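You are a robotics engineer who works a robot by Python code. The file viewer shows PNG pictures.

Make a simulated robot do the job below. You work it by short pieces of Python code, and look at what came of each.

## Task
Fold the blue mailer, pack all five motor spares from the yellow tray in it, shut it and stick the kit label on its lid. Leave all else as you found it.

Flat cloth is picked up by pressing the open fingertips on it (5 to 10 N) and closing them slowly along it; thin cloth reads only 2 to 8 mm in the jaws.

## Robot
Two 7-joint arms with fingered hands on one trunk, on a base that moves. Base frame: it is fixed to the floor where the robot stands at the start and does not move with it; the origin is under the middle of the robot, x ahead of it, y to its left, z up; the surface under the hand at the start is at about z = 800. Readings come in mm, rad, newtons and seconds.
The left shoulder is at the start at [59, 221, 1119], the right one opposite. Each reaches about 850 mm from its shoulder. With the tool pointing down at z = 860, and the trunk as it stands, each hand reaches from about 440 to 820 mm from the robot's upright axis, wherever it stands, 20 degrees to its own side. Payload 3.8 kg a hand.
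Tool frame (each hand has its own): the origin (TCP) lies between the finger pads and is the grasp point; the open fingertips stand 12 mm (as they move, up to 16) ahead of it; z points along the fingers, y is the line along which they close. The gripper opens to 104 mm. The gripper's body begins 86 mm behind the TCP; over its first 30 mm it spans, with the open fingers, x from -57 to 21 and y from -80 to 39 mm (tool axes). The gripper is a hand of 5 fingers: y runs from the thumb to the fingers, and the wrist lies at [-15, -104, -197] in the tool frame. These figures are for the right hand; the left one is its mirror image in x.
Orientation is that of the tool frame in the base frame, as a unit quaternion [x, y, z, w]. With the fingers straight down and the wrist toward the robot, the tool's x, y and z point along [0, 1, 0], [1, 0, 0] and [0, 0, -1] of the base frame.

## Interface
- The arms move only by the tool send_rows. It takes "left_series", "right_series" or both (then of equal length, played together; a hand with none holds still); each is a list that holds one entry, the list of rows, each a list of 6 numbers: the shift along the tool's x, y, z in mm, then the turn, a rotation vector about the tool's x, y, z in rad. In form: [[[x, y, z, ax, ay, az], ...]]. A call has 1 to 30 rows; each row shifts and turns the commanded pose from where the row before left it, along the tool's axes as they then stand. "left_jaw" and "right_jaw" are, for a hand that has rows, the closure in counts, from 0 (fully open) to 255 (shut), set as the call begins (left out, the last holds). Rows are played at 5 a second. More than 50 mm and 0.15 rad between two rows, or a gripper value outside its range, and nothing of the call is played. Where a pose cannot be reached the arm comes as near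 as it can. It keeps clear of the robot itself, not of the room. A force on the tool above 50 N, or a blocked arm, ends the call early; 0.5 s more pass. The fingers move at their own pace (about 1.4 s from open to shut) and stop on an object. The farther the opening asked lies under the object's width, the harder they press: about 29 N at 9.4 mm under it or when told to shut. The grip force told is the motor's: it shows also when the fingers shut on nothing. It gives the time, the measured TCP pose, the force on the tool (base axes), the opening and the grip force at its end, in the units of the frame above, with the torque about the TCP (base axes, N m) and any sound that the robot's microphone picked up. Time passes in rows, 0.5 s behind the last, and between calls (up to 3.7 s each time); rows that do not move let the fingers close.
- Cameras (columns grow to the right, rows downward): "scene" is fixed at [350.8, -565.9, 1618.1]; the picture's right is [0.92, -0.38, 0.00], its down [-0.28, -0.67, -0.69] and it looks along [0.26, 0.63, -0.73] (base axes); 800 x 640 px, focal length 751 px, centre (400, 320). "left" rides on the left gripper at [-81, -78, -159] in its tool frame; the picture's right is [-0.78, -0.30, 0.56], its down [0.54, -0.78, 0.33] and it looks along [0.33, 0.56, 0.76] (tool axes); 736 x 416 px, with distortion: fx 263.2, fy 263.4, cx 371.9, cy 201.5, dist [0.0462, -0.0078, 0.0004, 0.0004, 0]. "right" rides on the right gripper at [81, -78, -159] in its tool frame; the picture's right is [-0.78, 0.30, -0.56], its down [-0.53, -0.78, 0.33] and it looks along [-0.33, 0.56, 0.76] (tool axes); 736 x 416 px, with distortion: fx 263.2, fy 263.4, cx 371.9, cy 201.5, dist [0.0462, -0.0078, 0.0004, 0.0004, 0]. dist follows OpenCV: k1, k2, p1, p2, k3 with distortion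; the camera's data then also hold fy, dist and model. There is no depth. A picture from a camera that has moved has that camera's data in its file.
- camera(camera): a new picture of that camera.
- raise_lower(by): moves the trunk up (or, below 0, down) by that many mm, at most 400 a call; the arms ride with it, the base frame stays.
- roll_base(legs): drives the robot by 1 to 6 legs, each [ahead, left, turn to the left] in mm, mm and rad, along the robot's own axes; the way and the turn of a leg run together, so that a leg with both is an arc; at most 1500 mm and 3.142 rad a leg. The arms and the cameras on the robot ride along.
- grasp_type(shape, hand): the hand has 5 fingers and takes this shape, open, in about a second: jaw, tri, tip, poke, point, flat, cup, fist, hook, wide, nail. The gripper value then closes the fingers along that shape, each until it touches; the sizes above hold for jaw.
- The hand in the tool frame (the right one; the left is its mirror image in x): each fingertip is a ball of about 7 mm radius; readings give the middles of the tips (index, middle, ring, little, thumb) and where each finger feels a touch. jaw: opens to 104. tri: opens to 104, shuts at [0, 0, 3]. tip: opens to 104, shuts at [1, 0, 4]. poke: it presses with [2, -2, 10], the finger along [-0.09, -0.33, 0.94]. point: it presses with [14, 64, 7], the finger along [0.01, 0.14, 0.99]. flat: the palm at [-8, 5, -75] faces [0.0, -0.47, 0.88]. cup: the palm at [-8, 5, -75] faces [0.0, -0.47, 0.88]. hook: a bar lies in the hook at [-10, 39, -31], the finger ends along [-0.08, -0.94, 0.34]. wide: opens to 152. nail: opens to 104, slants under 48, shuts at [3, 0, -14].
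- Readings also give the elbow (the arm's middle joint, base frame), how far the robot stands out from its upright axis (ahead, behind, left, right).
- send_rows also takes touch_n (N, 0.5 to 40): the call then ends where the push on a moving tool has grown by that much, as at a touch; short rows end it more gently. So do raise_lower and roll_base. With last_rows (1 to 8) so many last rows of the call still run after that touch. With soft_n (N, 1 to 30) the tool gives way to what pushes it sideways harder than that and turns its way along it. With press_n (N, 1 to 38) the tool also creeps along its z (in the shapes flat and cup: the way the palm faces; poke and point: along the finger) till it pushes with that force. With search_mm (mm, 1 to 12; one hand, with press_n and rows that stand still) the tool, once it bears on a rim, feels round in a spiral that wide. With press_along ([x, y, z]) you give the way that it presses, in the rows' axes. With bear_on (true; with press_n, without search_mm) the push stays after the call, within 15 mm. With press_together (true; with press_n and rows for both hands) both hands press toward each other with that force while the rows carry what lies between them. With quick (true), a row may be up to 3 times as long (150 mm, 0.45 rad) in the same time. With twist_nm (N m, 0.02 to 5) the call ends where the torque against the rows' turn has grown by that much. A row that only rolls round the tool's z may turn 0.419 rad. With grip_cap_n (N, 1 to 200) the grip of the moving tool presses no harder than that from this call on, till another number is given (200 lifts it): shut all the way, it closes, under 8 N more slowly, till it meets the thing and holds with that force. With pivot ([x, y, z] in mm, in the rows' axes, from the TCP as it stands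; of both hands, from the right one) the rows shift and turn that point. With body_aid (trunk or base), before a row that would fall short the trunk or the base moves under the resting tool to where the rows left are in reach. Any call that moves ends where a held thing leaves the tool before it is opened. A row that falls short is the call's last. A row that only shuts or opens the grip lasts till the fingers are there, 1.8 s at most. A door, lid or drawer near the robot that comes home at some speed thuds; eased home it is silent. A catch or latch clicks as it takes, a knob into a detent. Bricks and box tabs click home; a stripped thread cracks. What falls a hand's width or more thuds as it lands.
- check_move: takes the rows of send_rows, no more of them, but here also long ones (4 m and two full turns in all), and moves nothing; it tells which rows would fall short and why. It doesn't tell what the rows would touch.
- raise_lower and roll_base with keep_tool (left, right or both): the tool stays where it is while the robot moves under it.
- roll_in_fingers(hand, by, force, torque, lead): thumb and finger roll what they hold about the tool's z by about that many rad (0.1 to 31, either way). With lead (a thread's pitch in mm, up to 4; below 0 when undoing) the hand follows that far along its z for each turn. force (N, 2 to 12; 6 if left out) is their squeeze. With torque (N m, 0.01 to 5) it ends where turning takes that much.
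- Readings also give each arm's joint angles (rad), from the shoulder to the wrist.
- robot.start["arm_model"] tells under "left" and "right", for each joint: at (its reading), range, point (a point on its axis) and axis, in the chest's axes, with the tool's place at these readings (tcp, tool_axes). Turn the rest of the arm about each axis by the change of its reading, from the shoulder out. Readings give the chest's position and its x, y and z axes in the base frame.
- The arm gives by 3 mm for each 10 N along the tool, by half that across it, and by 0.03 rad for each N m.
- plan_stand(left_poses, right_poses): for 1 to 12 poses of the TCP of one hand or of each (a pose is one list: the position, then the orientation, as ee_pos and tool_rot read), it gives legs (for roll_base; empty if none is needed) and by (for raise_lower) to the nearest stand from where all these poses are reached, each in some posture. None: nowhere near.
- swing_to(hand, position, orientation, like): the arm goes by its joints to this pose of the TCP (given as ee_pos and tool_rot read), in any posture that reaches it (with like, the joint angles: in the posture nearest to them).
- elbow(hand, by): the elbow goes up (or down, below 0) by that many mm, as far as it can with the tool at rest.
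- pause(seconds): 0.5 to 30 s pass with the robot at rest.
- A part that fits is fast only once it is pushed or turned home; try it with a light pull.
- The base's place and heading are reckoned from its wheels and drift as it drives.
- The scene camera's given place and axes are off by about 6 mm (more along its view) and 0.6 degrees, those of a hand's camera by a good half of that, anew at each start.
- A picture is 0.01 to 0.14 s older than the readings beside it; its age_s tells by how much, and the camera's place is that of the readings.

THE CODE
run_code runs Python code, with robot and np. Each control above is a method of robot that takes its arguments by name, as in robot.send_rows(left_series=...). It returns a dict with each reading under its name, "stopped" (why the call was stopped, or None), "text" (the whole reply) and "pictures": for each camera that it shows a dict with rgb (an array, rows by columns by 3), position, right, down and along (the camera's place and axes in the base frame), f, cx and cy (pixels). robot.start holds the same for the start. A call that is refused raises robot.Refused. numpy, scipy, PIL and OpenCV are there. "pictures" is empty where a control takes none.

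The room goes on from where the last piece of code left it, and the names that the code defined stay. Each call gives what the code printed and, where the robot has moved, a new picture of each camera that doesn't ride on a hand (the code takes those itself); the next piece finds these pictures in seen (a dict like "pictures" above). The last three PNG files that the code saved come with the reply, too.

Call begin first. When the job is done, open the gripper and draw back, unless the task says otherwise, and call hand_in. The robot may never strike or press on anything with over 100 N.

Request:
begin()

```text
The code runs in /workdir/runs/start0.
clock: 0.0
left_ee_pos: [419.3, 435.7, 1084.4]
left_tool_rot: [0.707, 0.708, 0.0, 0.0]
left_wrist_force: [1.0, -0.5, -0.2]
left_torque: [0.02, -0.02, 0.02]
left_width: 103.7
left_grasp_force: 0.0
left_shape: jaw
left_fingertips: [[-5.1, 58.0, 3.4], [11.2, 59.0, 3.8], [27.4, 60.2, -0.2], [43.1, 56.6, -19.5], [0.4, -59.4, 2.4]]
left_joint angles: [0.374, 1.204, 0.574, 2.023, 1.312, -1.799, 0.243]
left_elbow: [101.9, 499.1, 1036.4]
right_ee_pos: [466.4, -13.9, 995.6]
right_tool_rot: [0.707, 0.707, 0.0, 0.0]
right_wrist_force: [0.0, 0.0, -1.0]
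right_torque: [0.0, -0.01, -0.01]
right_width: 103.4
right_grasp_force: 0.1
right_shape: jaw
right_fingertips: [[6.3, 58.1, 2.7], [-10.5, 59.1, 4.1], [-27.0, 59.3, 0.1], [-42.9, 57.1, -18.6], [-0.9, -59.1, 1.7]]
right_joint angles: [1.613, 0.515, -1.222, 2.079, -2.199, 1.799, -1.773]
right_elbow: [323.2, -341.1, 1095.4]
trunk travel left (down, up): [-200.0, 256.0]
robot x, y, heading: [2.0, 0.9, 0.002]
stands out: [543.0, 316.0, 568.0, 400.0]
chest position: [21.0, -0.4, 1126.1]
chest axes: [[0.9851, 0.0, -0.1721], [0.0, 1.0, -0.0001], [0.1721, 0.0001, 0.9851]]
at 0 s; pictures: scene
```

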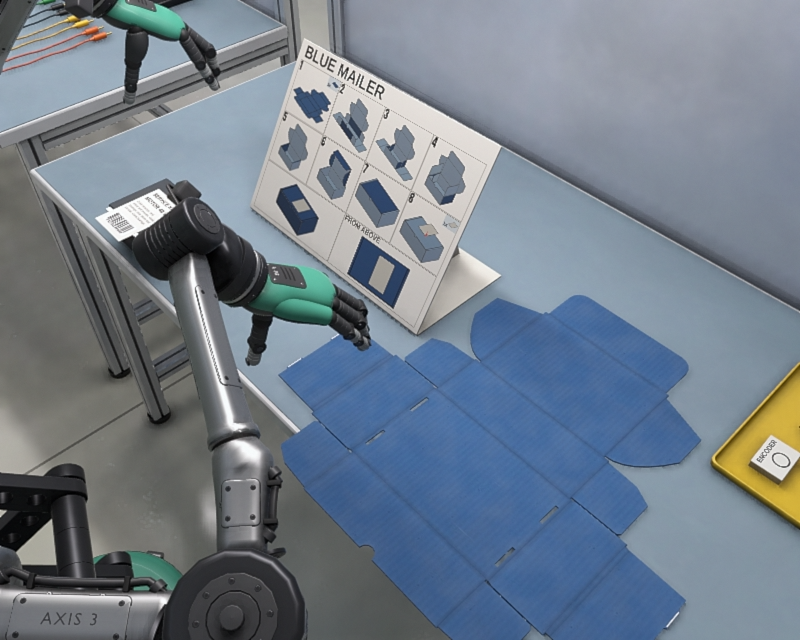

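```python
import numpy as np, json
from PIL import Image
print(robot.start.keys())
print(robot.start['arm_model'])
for c in ['left','right','scene']:
    r=robot.camera(camera=c)
    p=r['pictures'][c]
    print({k:v for k,v in p.items() if k!='rgb'})
    im=Image.fromarray(p['rgb'])
    if c=='scene':
        im=im.crop((240,20,520,340)).resize((1120,1280),Image.LANCZOS)
    else:
        im=im.resize((1472,832),Image.LANCZOS)
    im.save(c+'.png')
print(r['text'])
```

```text
dict_keys(['stopped', 'text', 'clock', 'left_ee_pos', 'left_tool_rot', 'left_wrist_force', 'left_torque', 'left_width', 'left_grasp_force', 'left_shape', 'left_fingertips', 'left_joint angles', 'left_elbow', 'right_ee_pos', 'right_tool_rot', 'right_wrist_force', 'right_torque', 'right_width', 'right_grasp_force', 'right_shape', 'right_fingertips', 'right_joint angles', 'right_elbow', 'trunk travel left (down, up)', 'robot x, y, heading', 'stands out', 'chest position', 'chest axes', 'pictures', 'arm_model'])
{'left': {'at': [0.37315, 1.2048, 0.57404, 2.02319, 1.31301, -1.80013, 0.2419], 'range': [[-1.15192, 2.96706], [-0.40143, 2.56563], [-2.56563, 2.56563], [0.03491, 2.51327], [-2.86234, 2.86234], [-2.00713, 2.00713], [-3.00197, 3.00197]], 'point': [[39.7, 152.0, 0.2], [39.7, 221.0, 0.2], [51.1, 302.8, -28.9], [95.5, 499.4, -74.0], [157.0, 502.3, 16.0], [264.0, 450.2, 204.6], [304.2, 450.2, 167.0]], 'axis': [[0.0, -1.0, -0.0001], [0.9311, 0.0, 0.3648], [-0.1305, -0.9338, 0.3331], [0.7916, -0.3004, -0.5321], [-0.4799, 0.2335, -0.8457], [-0.164, -0.9708, -0.175], [-0.7302, 0.0002, 0.6832]], 'slides': [False, False, False, False, False, False, False], 'tcp': [400.8, 435.2, 28.2], 'tool_axes': [[0.0003, 1.0, 0.0], [0.9851, -0.0003, 0.172], [0.172, 0.0, -0.9851]]}, 'right': {'at': [1.61181, 0.51452,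 -1.22173, 2.07834, -2.19946, 1.79909, -1.7736], 'range': [[-1.15192, 2.96706], [-0.40143, 2.56563], [-2.56563, 2.56563], [0.03491, 2.51327], [-2.86234, 2.86234], [-2.00713, 2.00713], [-3.00197, 3.00197]], 'point': [[39.7, -152.2, 0.2], [39.7, -221.2, 0.2], [115.9, -264.3, 3.3], [306.9, -340.7, 21.4], [332.6, -241.6, 58.8], [325.6, -28.8, 125.2], [365.8, -28.8, 87.6]], 'axis': [[0.0, -1.0, -0.0001], [0.0413, 0.0001, -0.9991], [0.8698, -0.4921, 0.0359], [-0.207, -0.2979, 0.9319], [-0.0313, 0.9541, 0.298], [-0.6691, 0.2015, -0.7154], [0.7303, 0.0, -0.6831]], 'slides': [False, False, False, False, False, False, False], 'tcp': [462.4, -13.8, -51.1], 'tool_axes': [[0.0, 1.0, 0.0001], [0.9851, 0.0, 0.1722], [0.1722, 0.0001, -0.9851]]}}
{'position': array([ 339.9,  354. , 1242. ]), 'right': array([-0.2967, -0.7755, -0.5574]), 'down': array([-0.7765,  0.5357, -0.3319]), 'along': array([ 0.5559,  0.3343, -0.7611]), 'f': 263.2, 'cx': 371.9, 'cy': 201.5, 'fy': 263.4, 'dist': array([ 0.0462, -0.0078,  0.0004,  0.0004,  0.    ]), 'model': 'radial', 'age_s': 0.032}
{'position': array([ 387.7,   67.2, 1154.5]), 'right': array([ 0.2963, -0.7759,  0.5568]), 'down': array([-0.7769, -0.5349, -0.332 ]), 'along': array([ 0.5555, -0.3342, -0.7614]), 'f': 263.2, 'cx': 371.9, 'cy': 201.5, 'fy': 263.4, 'dist': array([ 0.0462, -0.0078,  0.0004,  0.0004,  0.    ]), 'model': 'radial', 'age_s': 0.033}
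{'position': array([ 350.8, -565.9, 1618.1]), 'right': array([ 0.9239, -0.3825,  0.    ]), 'down': array([-0.2784, -0.6724, -0.6858]), 'along': array([ 0.2624,  0.6337, -0.7278]), 'f': 750.6, 'cx': 400.0, 'cy': 320.0, 'age_s': 0.099}
taken
at 0 s; pictures: left.png, right.png, scene.png
```

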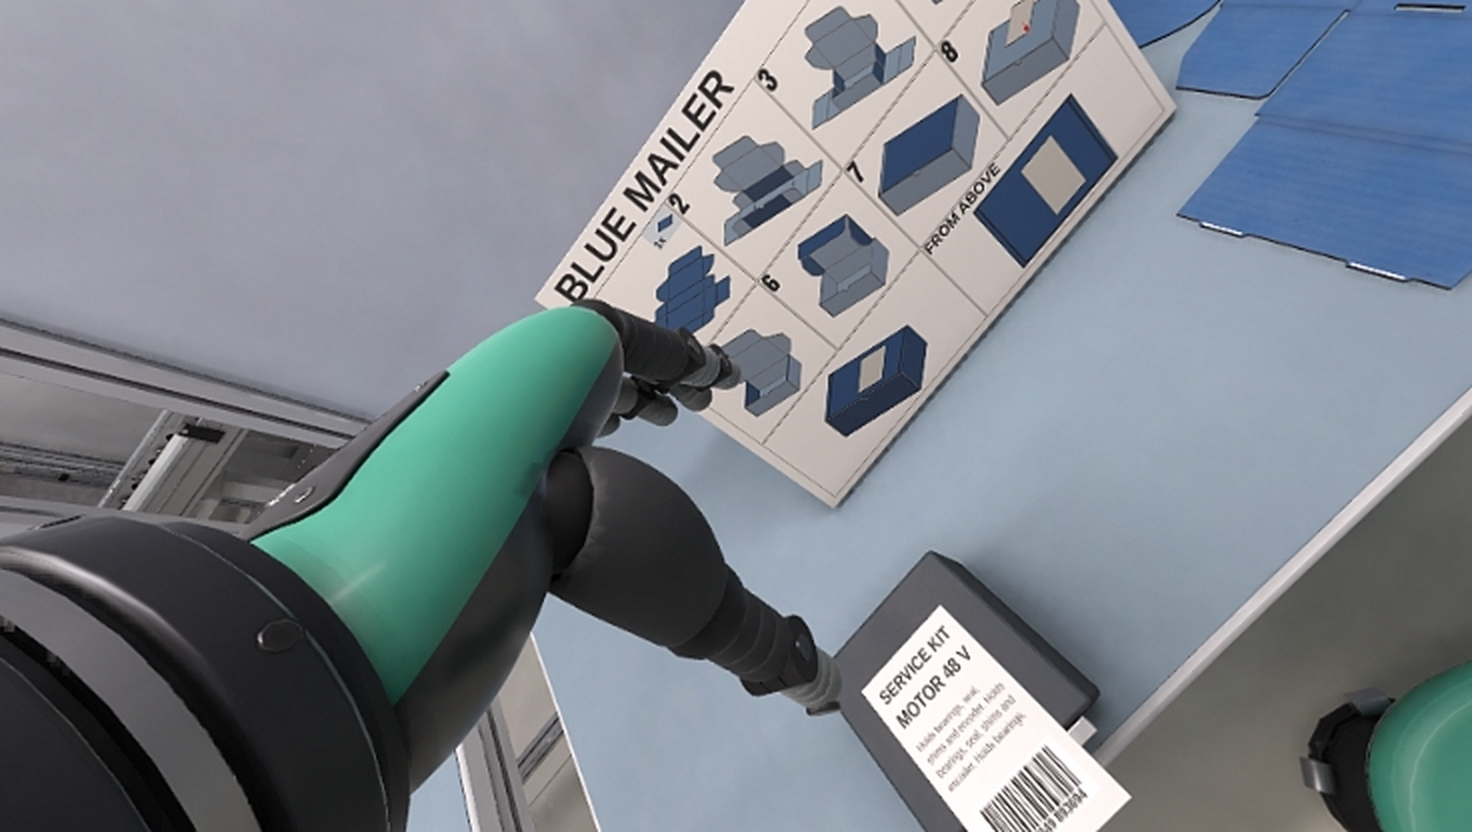

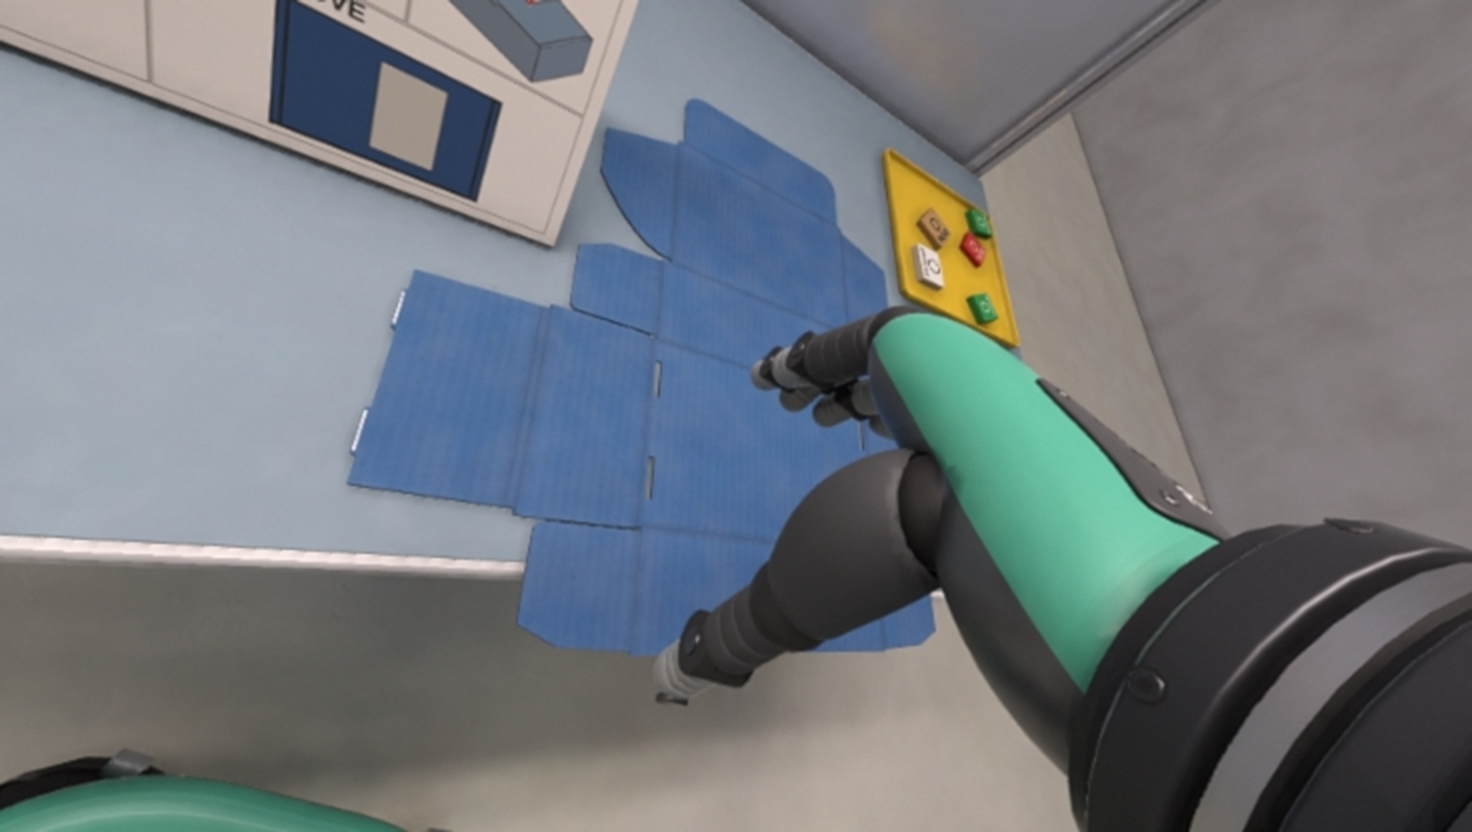

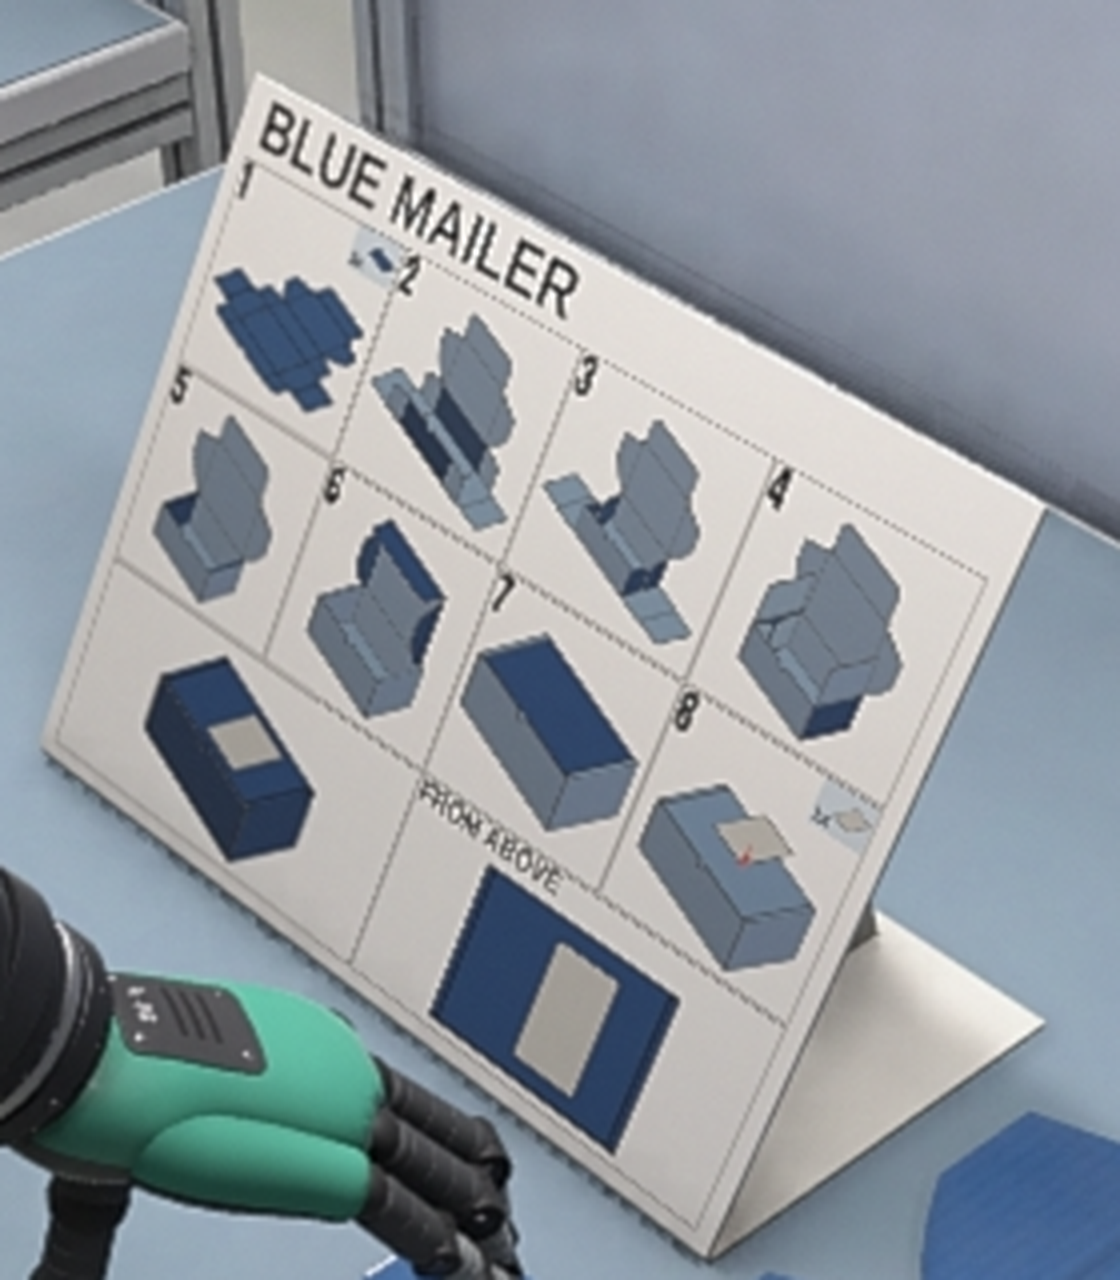

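```python
lib = r'''
import numpy as np, cv2
from PIL import Image, ImageDraw
from scipy.spatial.transform import Rotation as Rot
def proj(p,P):
    P=np.atleast_2d(np.asarray(P,float)); d=P-np.asarray(p['position'])
    x=d@p['right']; y=d@p['down']; z=d@p['along']
    z=np.where(z<1e-3,np.nan,z)
    x=x/z;y=y/z
    if 'dist' in p and p['dist'] is not None:
        k1,k2,p1,p2,k3=p['dist']; r2=x*x+y*y
        r2c=np.where(r2>4.5,np.nan,r2)
        f=1+k1*r2c+k2*r2**2+k3*r2**3
        x,y=x*f+2*p1*x*y+p2*(r2+2*x*x), y*f+p1*(r2+2*y*y)+2*p2*x*y
    return np.stack([p['cx']+p['f']*x,p['cy']+p.get('fy',p['f'])*y],-1)
def ray(p,u,v):
    x=(u-p['cx'])/p['f'];y=(v-p['cy'])/p.get('fy',p['f'])
    if 'dist' in p and p['dist'] is not None:
        k1,k2,p1,p2,k3=p['dist'];x0,y0=x,y
        for i in range(30):
            r2=x*x+y*y;f=1+k1*r2+k2*r2**2+k3*r2**3
            x,y=(x0-2*p1*x*y-p2*(r2+2*x*x))/f,(y0-p1*(r2+2*y*y)-2*p2*x*y)/f
    d=x*np.asarray(p['right'])+y*np.asarray(p['down'])+np.asarray(p['along'])
    return d/np.linalg.norm(d)
def hit(p,u,v,z=800):
    d=ray(p,u,v);o=np.asarray(p['position']);return o+d*(z-o[2])/d[2]
def hitplane(p,u,v,P0,n):
    d=ray(p,u,v);o=np.asarray(p['position']);n=np.asarray(n,float);return o+d*((np.asarray(P0)-o)@n)/(d@n)
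def tri(obs):
    A=np.zeros((3,3));b=np.zeros(3)
    for p,u,v in obs:
        d=ray(p,u,v);M=np.eye(3)-np.outer(d,d);A+=M;b+=M@np.asarray(p['position'])
    X=np.linalg.solve(A,b)
    return X,[np.linalg.norm(np.cross(X-p['position'],ray(p,u,v))).round(1) for p,u,v in obs]
def planeview(p,O,U,V,w,h,s):
    jj,ii=np.meshgrid(np.arange(int(w*s)),np.arange(int(h*s)))
    P=np.asarray(O,float)+jj.reshape(-1,1)/s*np.asarray(U,float)+ii.reshape(-1,1)/s*np.asarray(V,float)
    uv=np.nan_to_num(proj(p,P),nan=-10).astype(np.float32).reshape(ii.shape+(2,))
    return cv2.remap(np.ascontiguousarray(p['rgb']),uv[...,0],uv[...,1],cv2.INTER_CUBIC)
def top(p,x0,x1,y0,y1,z=800,s=2,name=None,grid=50):
    # up = +x, left = +y
    a=planeview(p,[x1,y1,z],[0,-1,0],[-1,0,0],y1-y0,x1-x0,s)
    im=Image.fromarray(a);d=ImageDraw.Draw(im,'RGBA')
    if grid:
        for x in range(int(np.ceil(x0/grid))*grid,int(x1)+1,grid):
            d.line([(0,(x1-x)*s),(im.width,(x1-x)*s)],fill=(255,255,0,70));d.text((2,(x1-x)*s),str(x),fill=(255,0,0))
        for y in range(int(np.ceil(y0/grid))*grid,int(y1)+1,grid):
            d.line([((y1-y)*s,0),((y1-y)*s,im.height)],fill=(255,255,0,70));d.text(((y1-y)*s+2,2),str(y),fill=(255,0,0))
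    if name: im.save(name)
    return im
'''
open('lib.py','w').write(lib); exec(lib)
S0=robot.camera(camera='scene')['pictures']['scene']
R0=robot.camera(camera='right')['pictures']['right']
L0=robot.camera(camera='left')['pictures']['left']
top(S0,300,1050,-650,550,s=1.3,name='a.png')
top(R0,300,1050,-800,400,s=1.3,name='b.png')
```

```text
at 0 s; pictures: a.png, b.png
```

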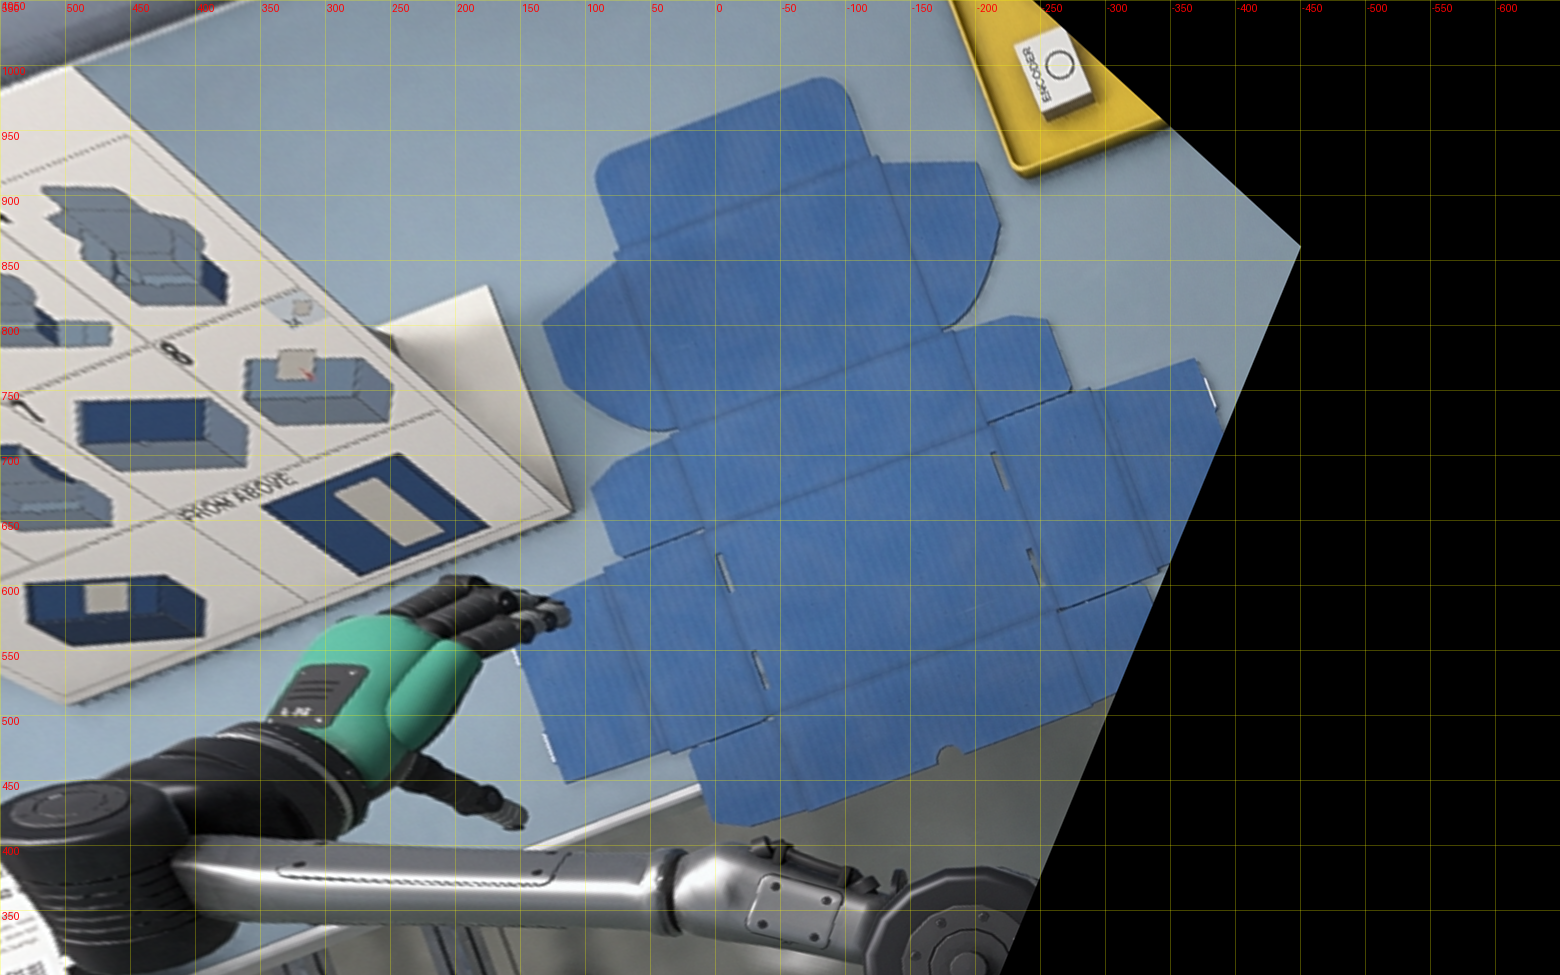

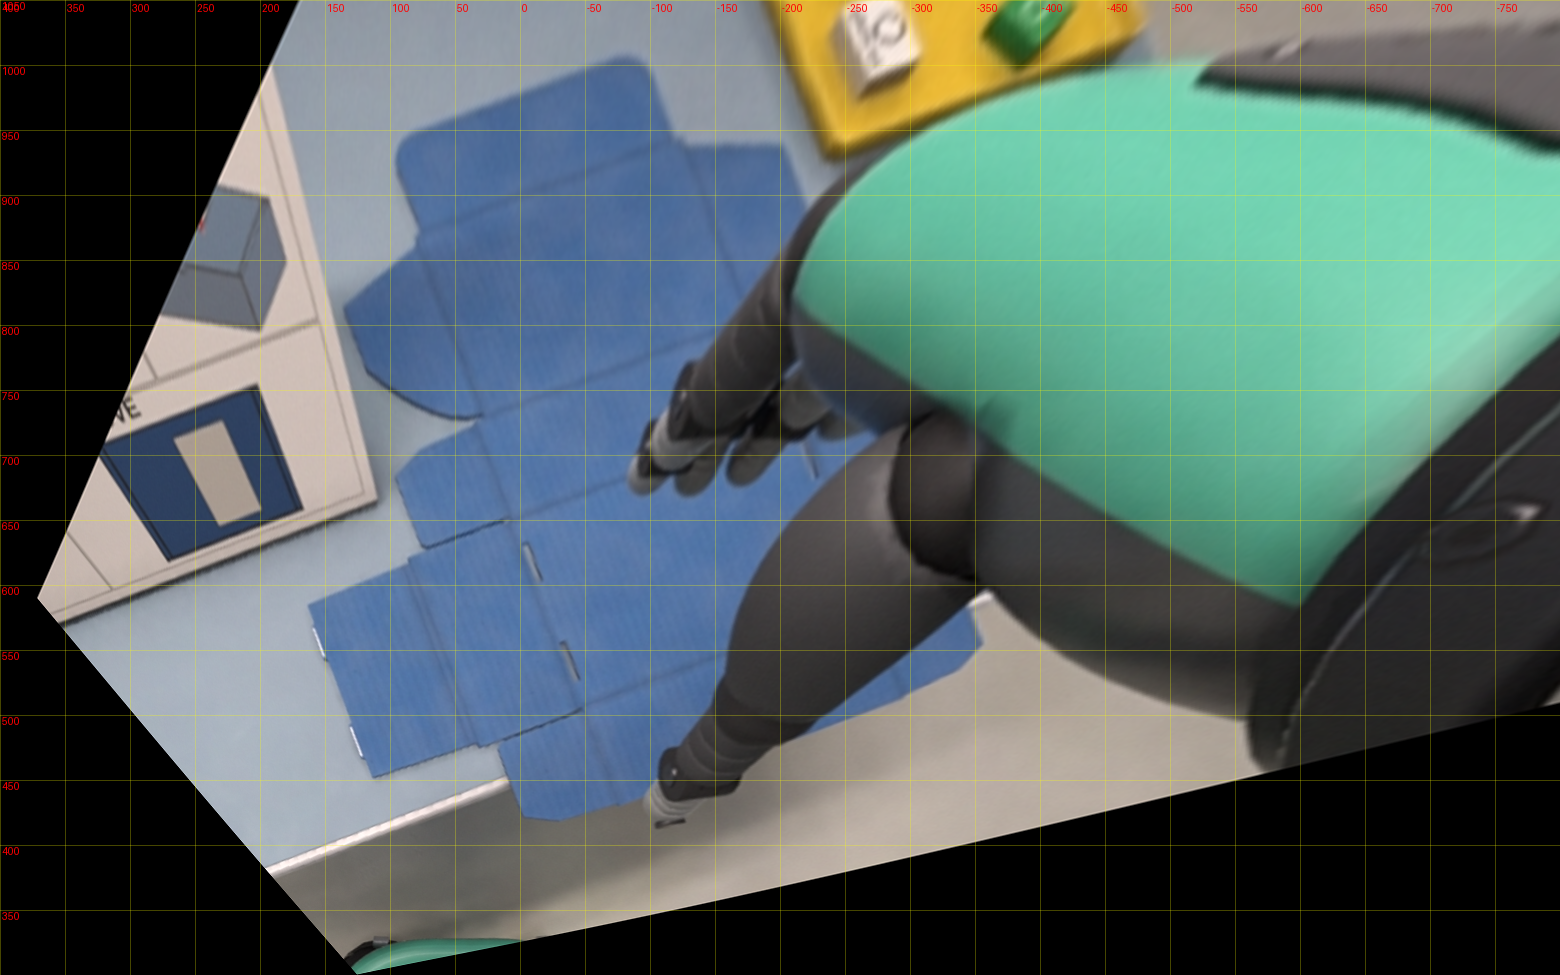

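```python
lib2 = r'''
ST={'r':None}
def upd(r):
    ST['r']=r; return r
def state():
    return upd(robot.pause(seconds=0.5))
def pose(h,r=None):
    r=r or ST['r']
    return np.array(r[h+'_ee_pos'],float),Rot.from_quat(r[h+'_tool_rot']).as_matrix()
def seg(p0,R0,p1,R1,n=None,step=40,astep=0.12):
    rv=Rot.from_matrix(R0.T@R1).as_rotvec()
    if n is None: n=max(1,int(np.ceil(max(np.linalg.norm(p1-p0)/step,np.linalg.norm(rv)/astep)-1e-9)))
    return [(p0+(p1-p0)*i/n, R0@Rot.from_rotvec(rv*i/n).as_matrix()) for i in range(1,n+1)]
def torows(p0,R0,L):
    rows=[]
    for p,R in L:
        rows.append([float(v) for v in np.r_[R0.T@(p-p0),Rot.from_matrix(R0.T@R).as_rotvec()]]);p0,R0=p,R
    return rows
def cam(c):
    return robot.camera(camera=c)['pictures'][c]
def save(p,name,s=2,crop=None):
    im=Image.fromarray(p['rgb'])
    if crop: im=im.crop(crop)
    im=im.resize((int(im.width*s),int(im.height*s)),Image.LANCZOS); im.save(name); return im
def camR(h,along,down):
    # tool orientation for which the hand camera looks along 'along' with the picture's down near 'down'
    m=1 if h=='right' else -1
    a=np.array([-0.3342*m,0.5555,0.7614]);d=np.array([-0.5349*m,-0.7769,0.332])
    a/=np.linalg.norm(a);d-=a*(a@d);d/=np.linalg.norm(d)
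    A=np.array(along,float);A/=np.linalg.norm(A);D=np.array(down,float);D-=A*(A@D);D/=np.linalg.norm(D)
    return np.c_[A,D,np.cross(A,D)]@np.c_[a,d,np.cross(a,d)].T
def camoff(h): return np.array([81 if h=='right' else -81,-78,-159.])
'''
open('lib2.py','w').write(lib2); exec(lib2)
r=state(); print(r['text'])
# sign corners by triangulation
for nm,a,b in [('BL',(250,207),(418,253)),('BR',(418,334),(588,54)),('TL',(304,38),(267,151))]:
    print(nm,tri([(S0,*a),(L0,*b)]))
```

```text
clock: 0.5
left_ee_pos: [419.3, 435.7, 1084.3]
left_tool_rot: [0.707, 0.708, 0.0, 0.0]
left_wrist_force: [0.5, 0.3, -0.4]
left_mean force: [-0.12, 0.13, -0.06]
left_torque: [0.01, 0.04, 0.0]
left_width: 103.7
left_grasp_force: 0.1
left_shape: jaw
left_fingertips: [[-5.1, 58.0, 3.4], [11.2, 59.0, 3.8], [27.4, 60.2, -0.2], [43.1, 56.6, -19.5], [0.4, -59.4, 2.4]]
left_joint angles: [0.374, 1.204, 0.574, 2.023, 1.312, -1.799, 0.243]
left_elbow: [101.9, 499.1, 1036.4]
right_ee_pos: [466.4, -13.9, 995.6]
right_tool_rot: [0.707, 0.707, 0.0, 0.0]
right_wrist_force: [-0.9, 0.4, 0.0]
right_mean force: [-0.06, -0.13, -0.38]
right_torque: [-0.03, 0.04, 0.0]
right_width: 103.4
right_grasp_force: 0.1
right_shape: jaw
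right_fingertips: [[6.3, 58.1, 2.7], [-10.5, 59.1, 4.1], [-27.0, 59.3, 0.1], [-42.9, 57.1, -18.6], [-0.9, -59.1, 1.7]]
right_joint angles: [1.613, 0.515, -1.222, 2.079, -2.199, 1.799, -1.773]
right_elbow: [323.2, -341.1, 1095.4]
trunk travel left (down, up): [-200.0, 256.0]
robot x, y, heading: [2.0, 0.9, 0.002]
stands out: [543.0, 316.0, 568.0, 400.0]
chest position: [21.0, -0.4, 1126.1]
chest axes: [[0.9851, 0.0, -0.1721], [0.0, 1.0, -0.0001], [0.1721, 0.0001, 0.9851]]
BL (array([508.64051596, 499.52963068, 798.39931415]), [np.float64(0.8), np.float64(0.8)])
BR (array([658.78434452, 108.79052947, 801.62427772]), [np.float64(0.0), np.float64(0.0)])
TL (array([ 650.19615343,  557.00626445, 1057.61444164]), [np.float64(3.7), np.float64(3.7)])
at 1 s; pictures: scene
```

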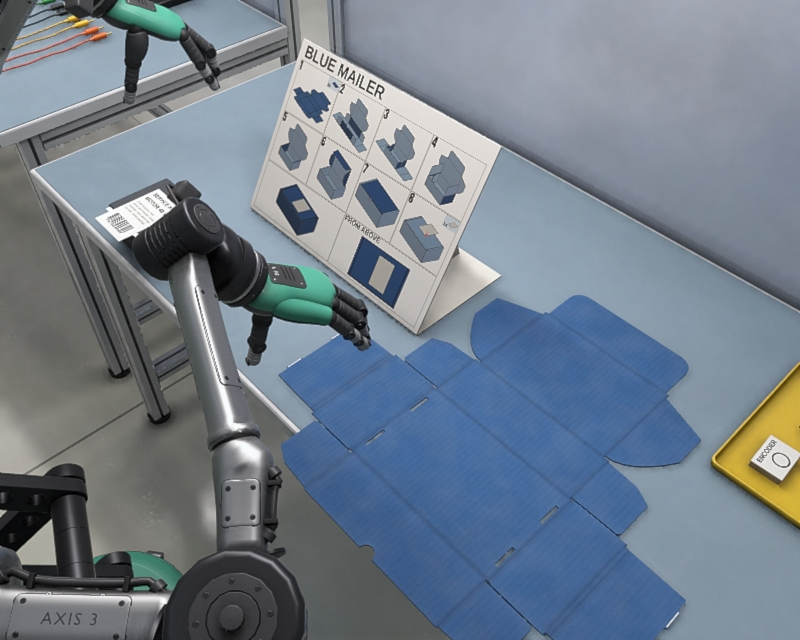

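```python
def move(h,p1,R1=None,n=None,step=40,astep=0.12,jaw=None,**kw):
    p0,R0_=pose(h)
    if R1 is None: R1=R0_
    L=seg(p0,R0_,np.array(p1,float),R1,n,step,astep)
    rows=torows(p0,R0_,L)
    for i in range(0,len(rows),30):
        a={h+'_series':[rows[i:i+30]]}
        if jaw is not None: a[h+'_jaw']=jaw
        r=upd(robot.send_rows(**a,**kw))
        if r['stopped']: print('STOP',r['stopped']);break
    return r
def chk(h,p1,R1):
    p0,R0_=pose(h)
    rows=torows(p0,R0_,seg(p0,R0_,np.array(p1,float),R1,step=45,astep=0.14))
    r=robot.check_move(**{h+'_series':[rows]}); return r['text']
BL=np.array([508.6,499.5,800]);BR=np.array([658.8,108.8,800]);TL=np.array([650,557,1058.])
U=(BR-BL)/np.linalg.norm(BR-BL);V=(BL-TL);V-=U*(U@V);V/=np.linalg.norm(V);N=np.cross(U,V)
print(U,V,N)
Image.fromarray(planeview(L0,BL-V*305-U*5,U,V,430,310,3)).save('a.png')
C=(BL+BR)/2-V*150
Rr=camR('left',N,V+0.0*U)
print(Rr)
cp=C-N*300
print(cp, cp-Rr@camoff('left'))
print(chk('left',cp-Rr@camoff('left'),Rr))
```

```text
[ 0.35883499 -0.93340101  0.        ] [-0.47522084 -0.18269304 -0.86069066] [ 0.80336953  0.30884593 -0.50912827]
[[-0.26417587  0.70914736  0.65369804]
 [ 0.72979877  0.59009779 -0.34522218]
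 [-0.63055917  0.38586866 -0.67342447]]
[ 413.97226639  238.90017766 1081.84207835] [551.82550334 289.15117907 953.79005017]
every row is in reach
left fingertips at the last pose, as now bent (base frame): [[597.0, 317.0, 979.0], [593.0, 330.0, 968.0], [587.0, 344.0, 960.0], [569.0, 360.0, 962.0], [511.0, 253.0, 930.0]]
at 1 s; pictures: scene, a.png
```

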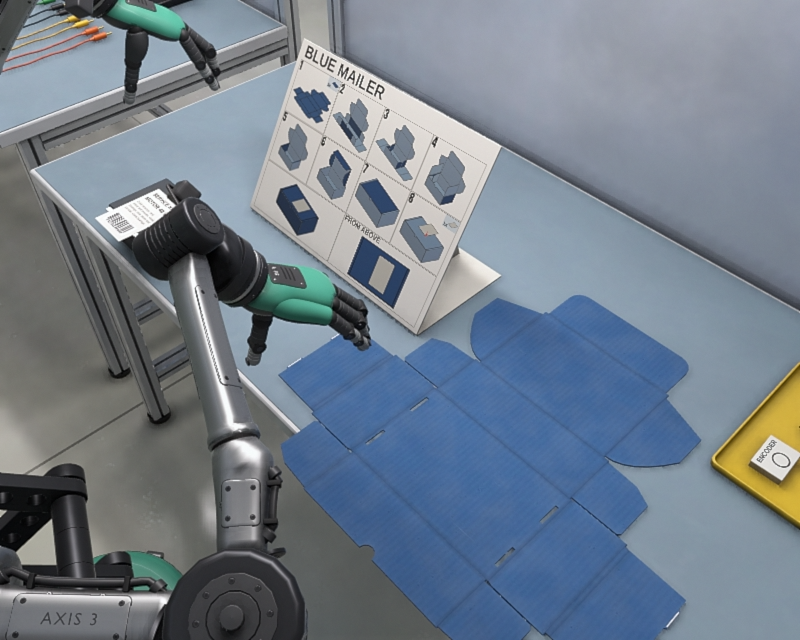

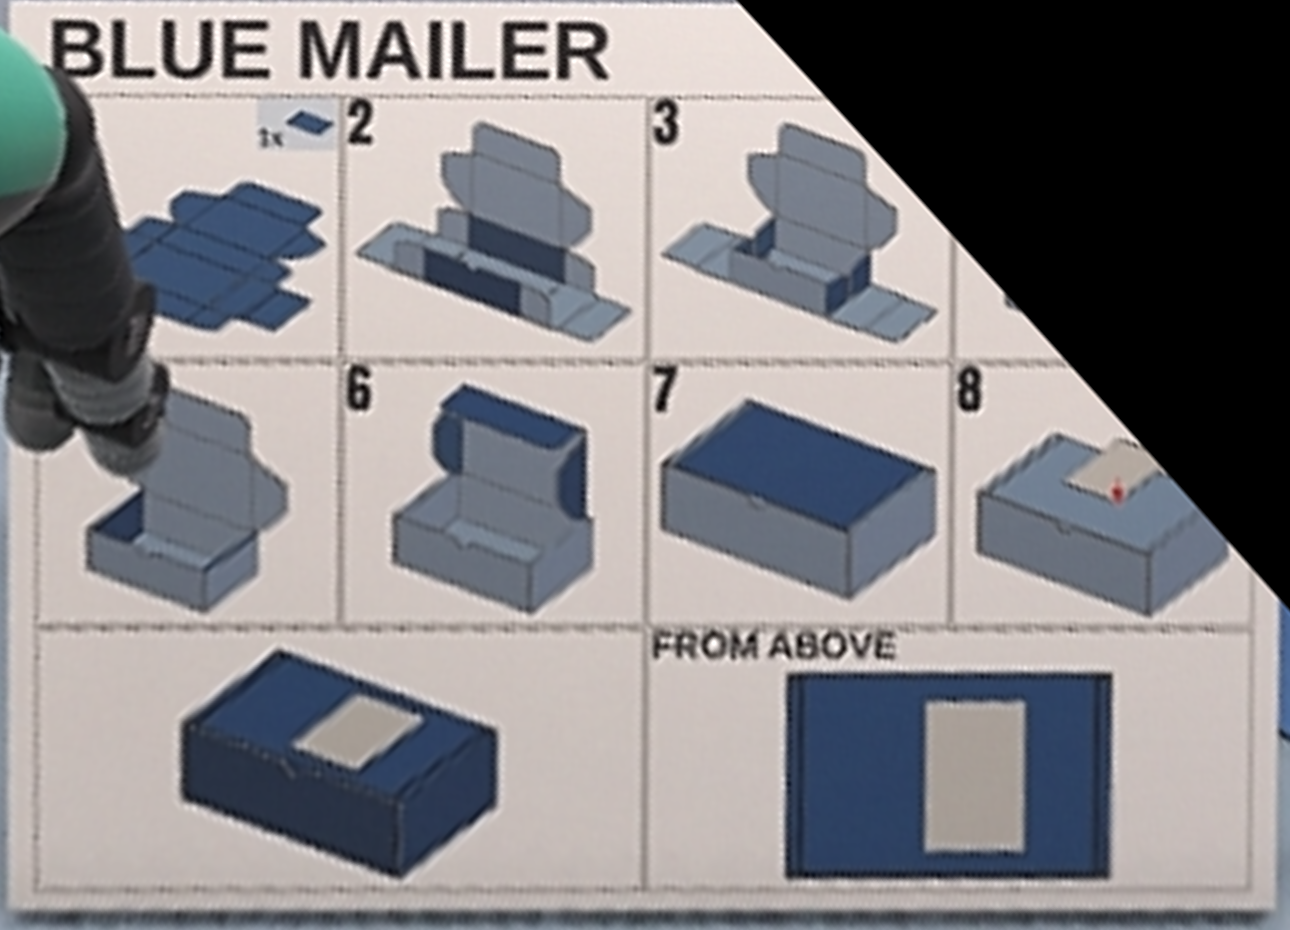

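```python
Rr=camR('right',[0.15,-0.45,-1],[-1,0,0])
print(Rr)
p=np.array([430,-380,1080.])
print(chk('right',p,Rr))
r=move('right',p,Rr)
print(r['right_joint angles'],r['right_elbow'])
P=cam('right');save(P,'a.png')
```

```text
[[ 0.48470087  0.84503865 -0.22577589]
 [ 0.87327112 -0.45287637  0.17972354]
 [ 0.04962477 -0.28427572 -0.95745741]]
every row is in reach
right fingertips at the last pose, as now bent (base frame): [[482.0, -400.0, 1061.0], [474.0, -415.0, 1059.0], [467.0, -431.0, 1062.0], [462.0, -447.0, 1080.0], [380.0, -353.0, 1095.0]]
[1.616, 1.424, -0.888, 1.937, -1.663, 1.861, -2.185] [126.7, -506.1, 1127.6]
at 3 s; pictures: scene, a.png
```

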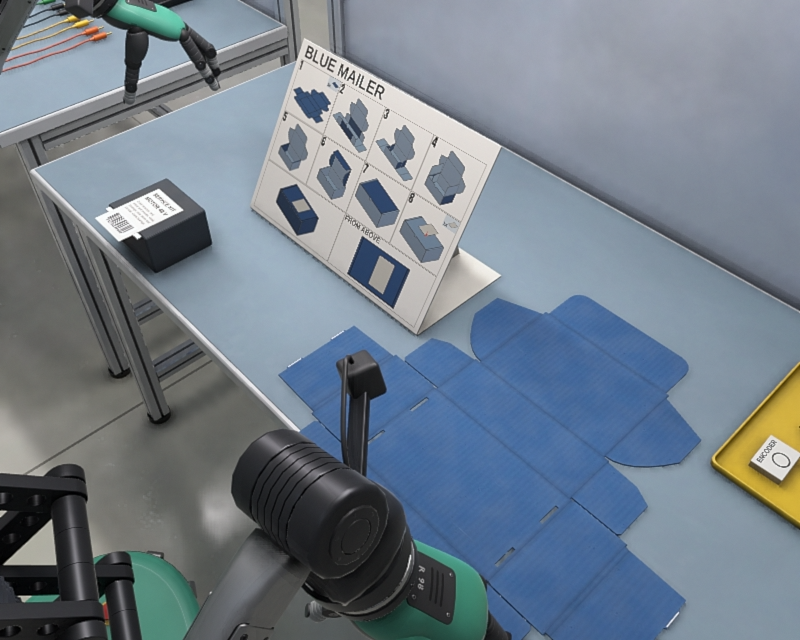

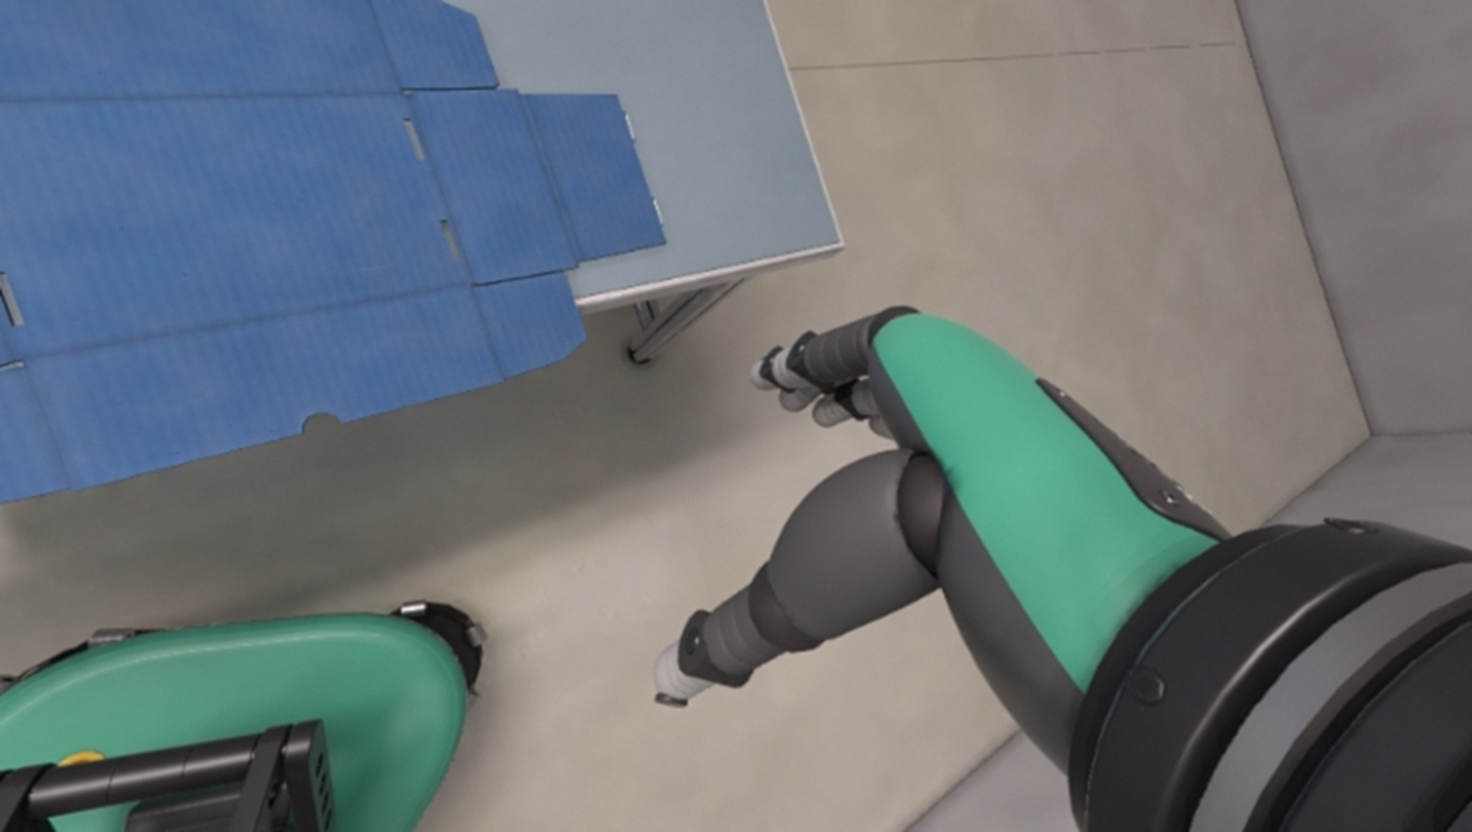

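```python
r=upd(robot.roll_base(legs=[[0,0,0.365],[-31,-335,0]]))
print(r['text'])
P=cam('right');save(P,'a.png')
P=cam('left');save(P,'b.png')
```

```text
clock: 6.8
left_ee_pos: [329.4, 233.8, 1082.8]
left_tool_rot: [0.568, 0.823, -0.002, 0.0]
left_wrist_force: [-0.2, 0.8, -0.4]
left_torque: [-0.04, 0.03, -0.05]
left_width: 103.7
left_grasp_force: 0.2
left_shape: jaw
left_fingertips: [[-5.1, 58.0, 3.4], [11.2, 59.0, 3.8], [27.4, 60.2, -0.2], [43.1, 56.6, -19.5], [0.4, -59.4, 2.4]]
left_joint angles: [0.375, 1.208, 0.572, 2.023, 1.314, -1.799, 0.243]
left_elbow: [6.0, 181.7, 1040.3]
right_ee_pos: [626.9, -523.4, 1079.4]
right_tool_rot: [0.744, 0.652, -0.077, -0.126]
right_wrist_force: [-0.8, 1.2, 0.1]
right_torque: [-0.02, 0.0, 0.03]
right_width: 103.7
right_grasp_force: 0.1
right_shape: jaw
right_fingertips: [[6.3, 58.1, 2.7], [-10.5, 59.1, 4.1], [-27.0, 59.3, 0.1], [-42.9, 57.1, -18.6], [-0.9, -59.1, 1.7]]
right_joint angles: [1.618, 1.421, -0.888, 1.937, -1.667, 1.862, -2.185]
right_elbow: [388.2, -754.3, 1129.9]
trunk travel left (down, up): [-199.0, 257.0]
robot x, y, heading: [88.6, -321.4, 0.363]
stands out: [504.0, 335.0, 569.0, 573.0]
chest position: [108.5, -316.4, 1125.3]
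chest axes: [[0.9211, 0.3488, -0.1732], [-0.3543, 0.9351, -0.0014], [0.1615, 0.0627, 0.9849]]
at 7 s; pictures: scene, a.png, b.png
```

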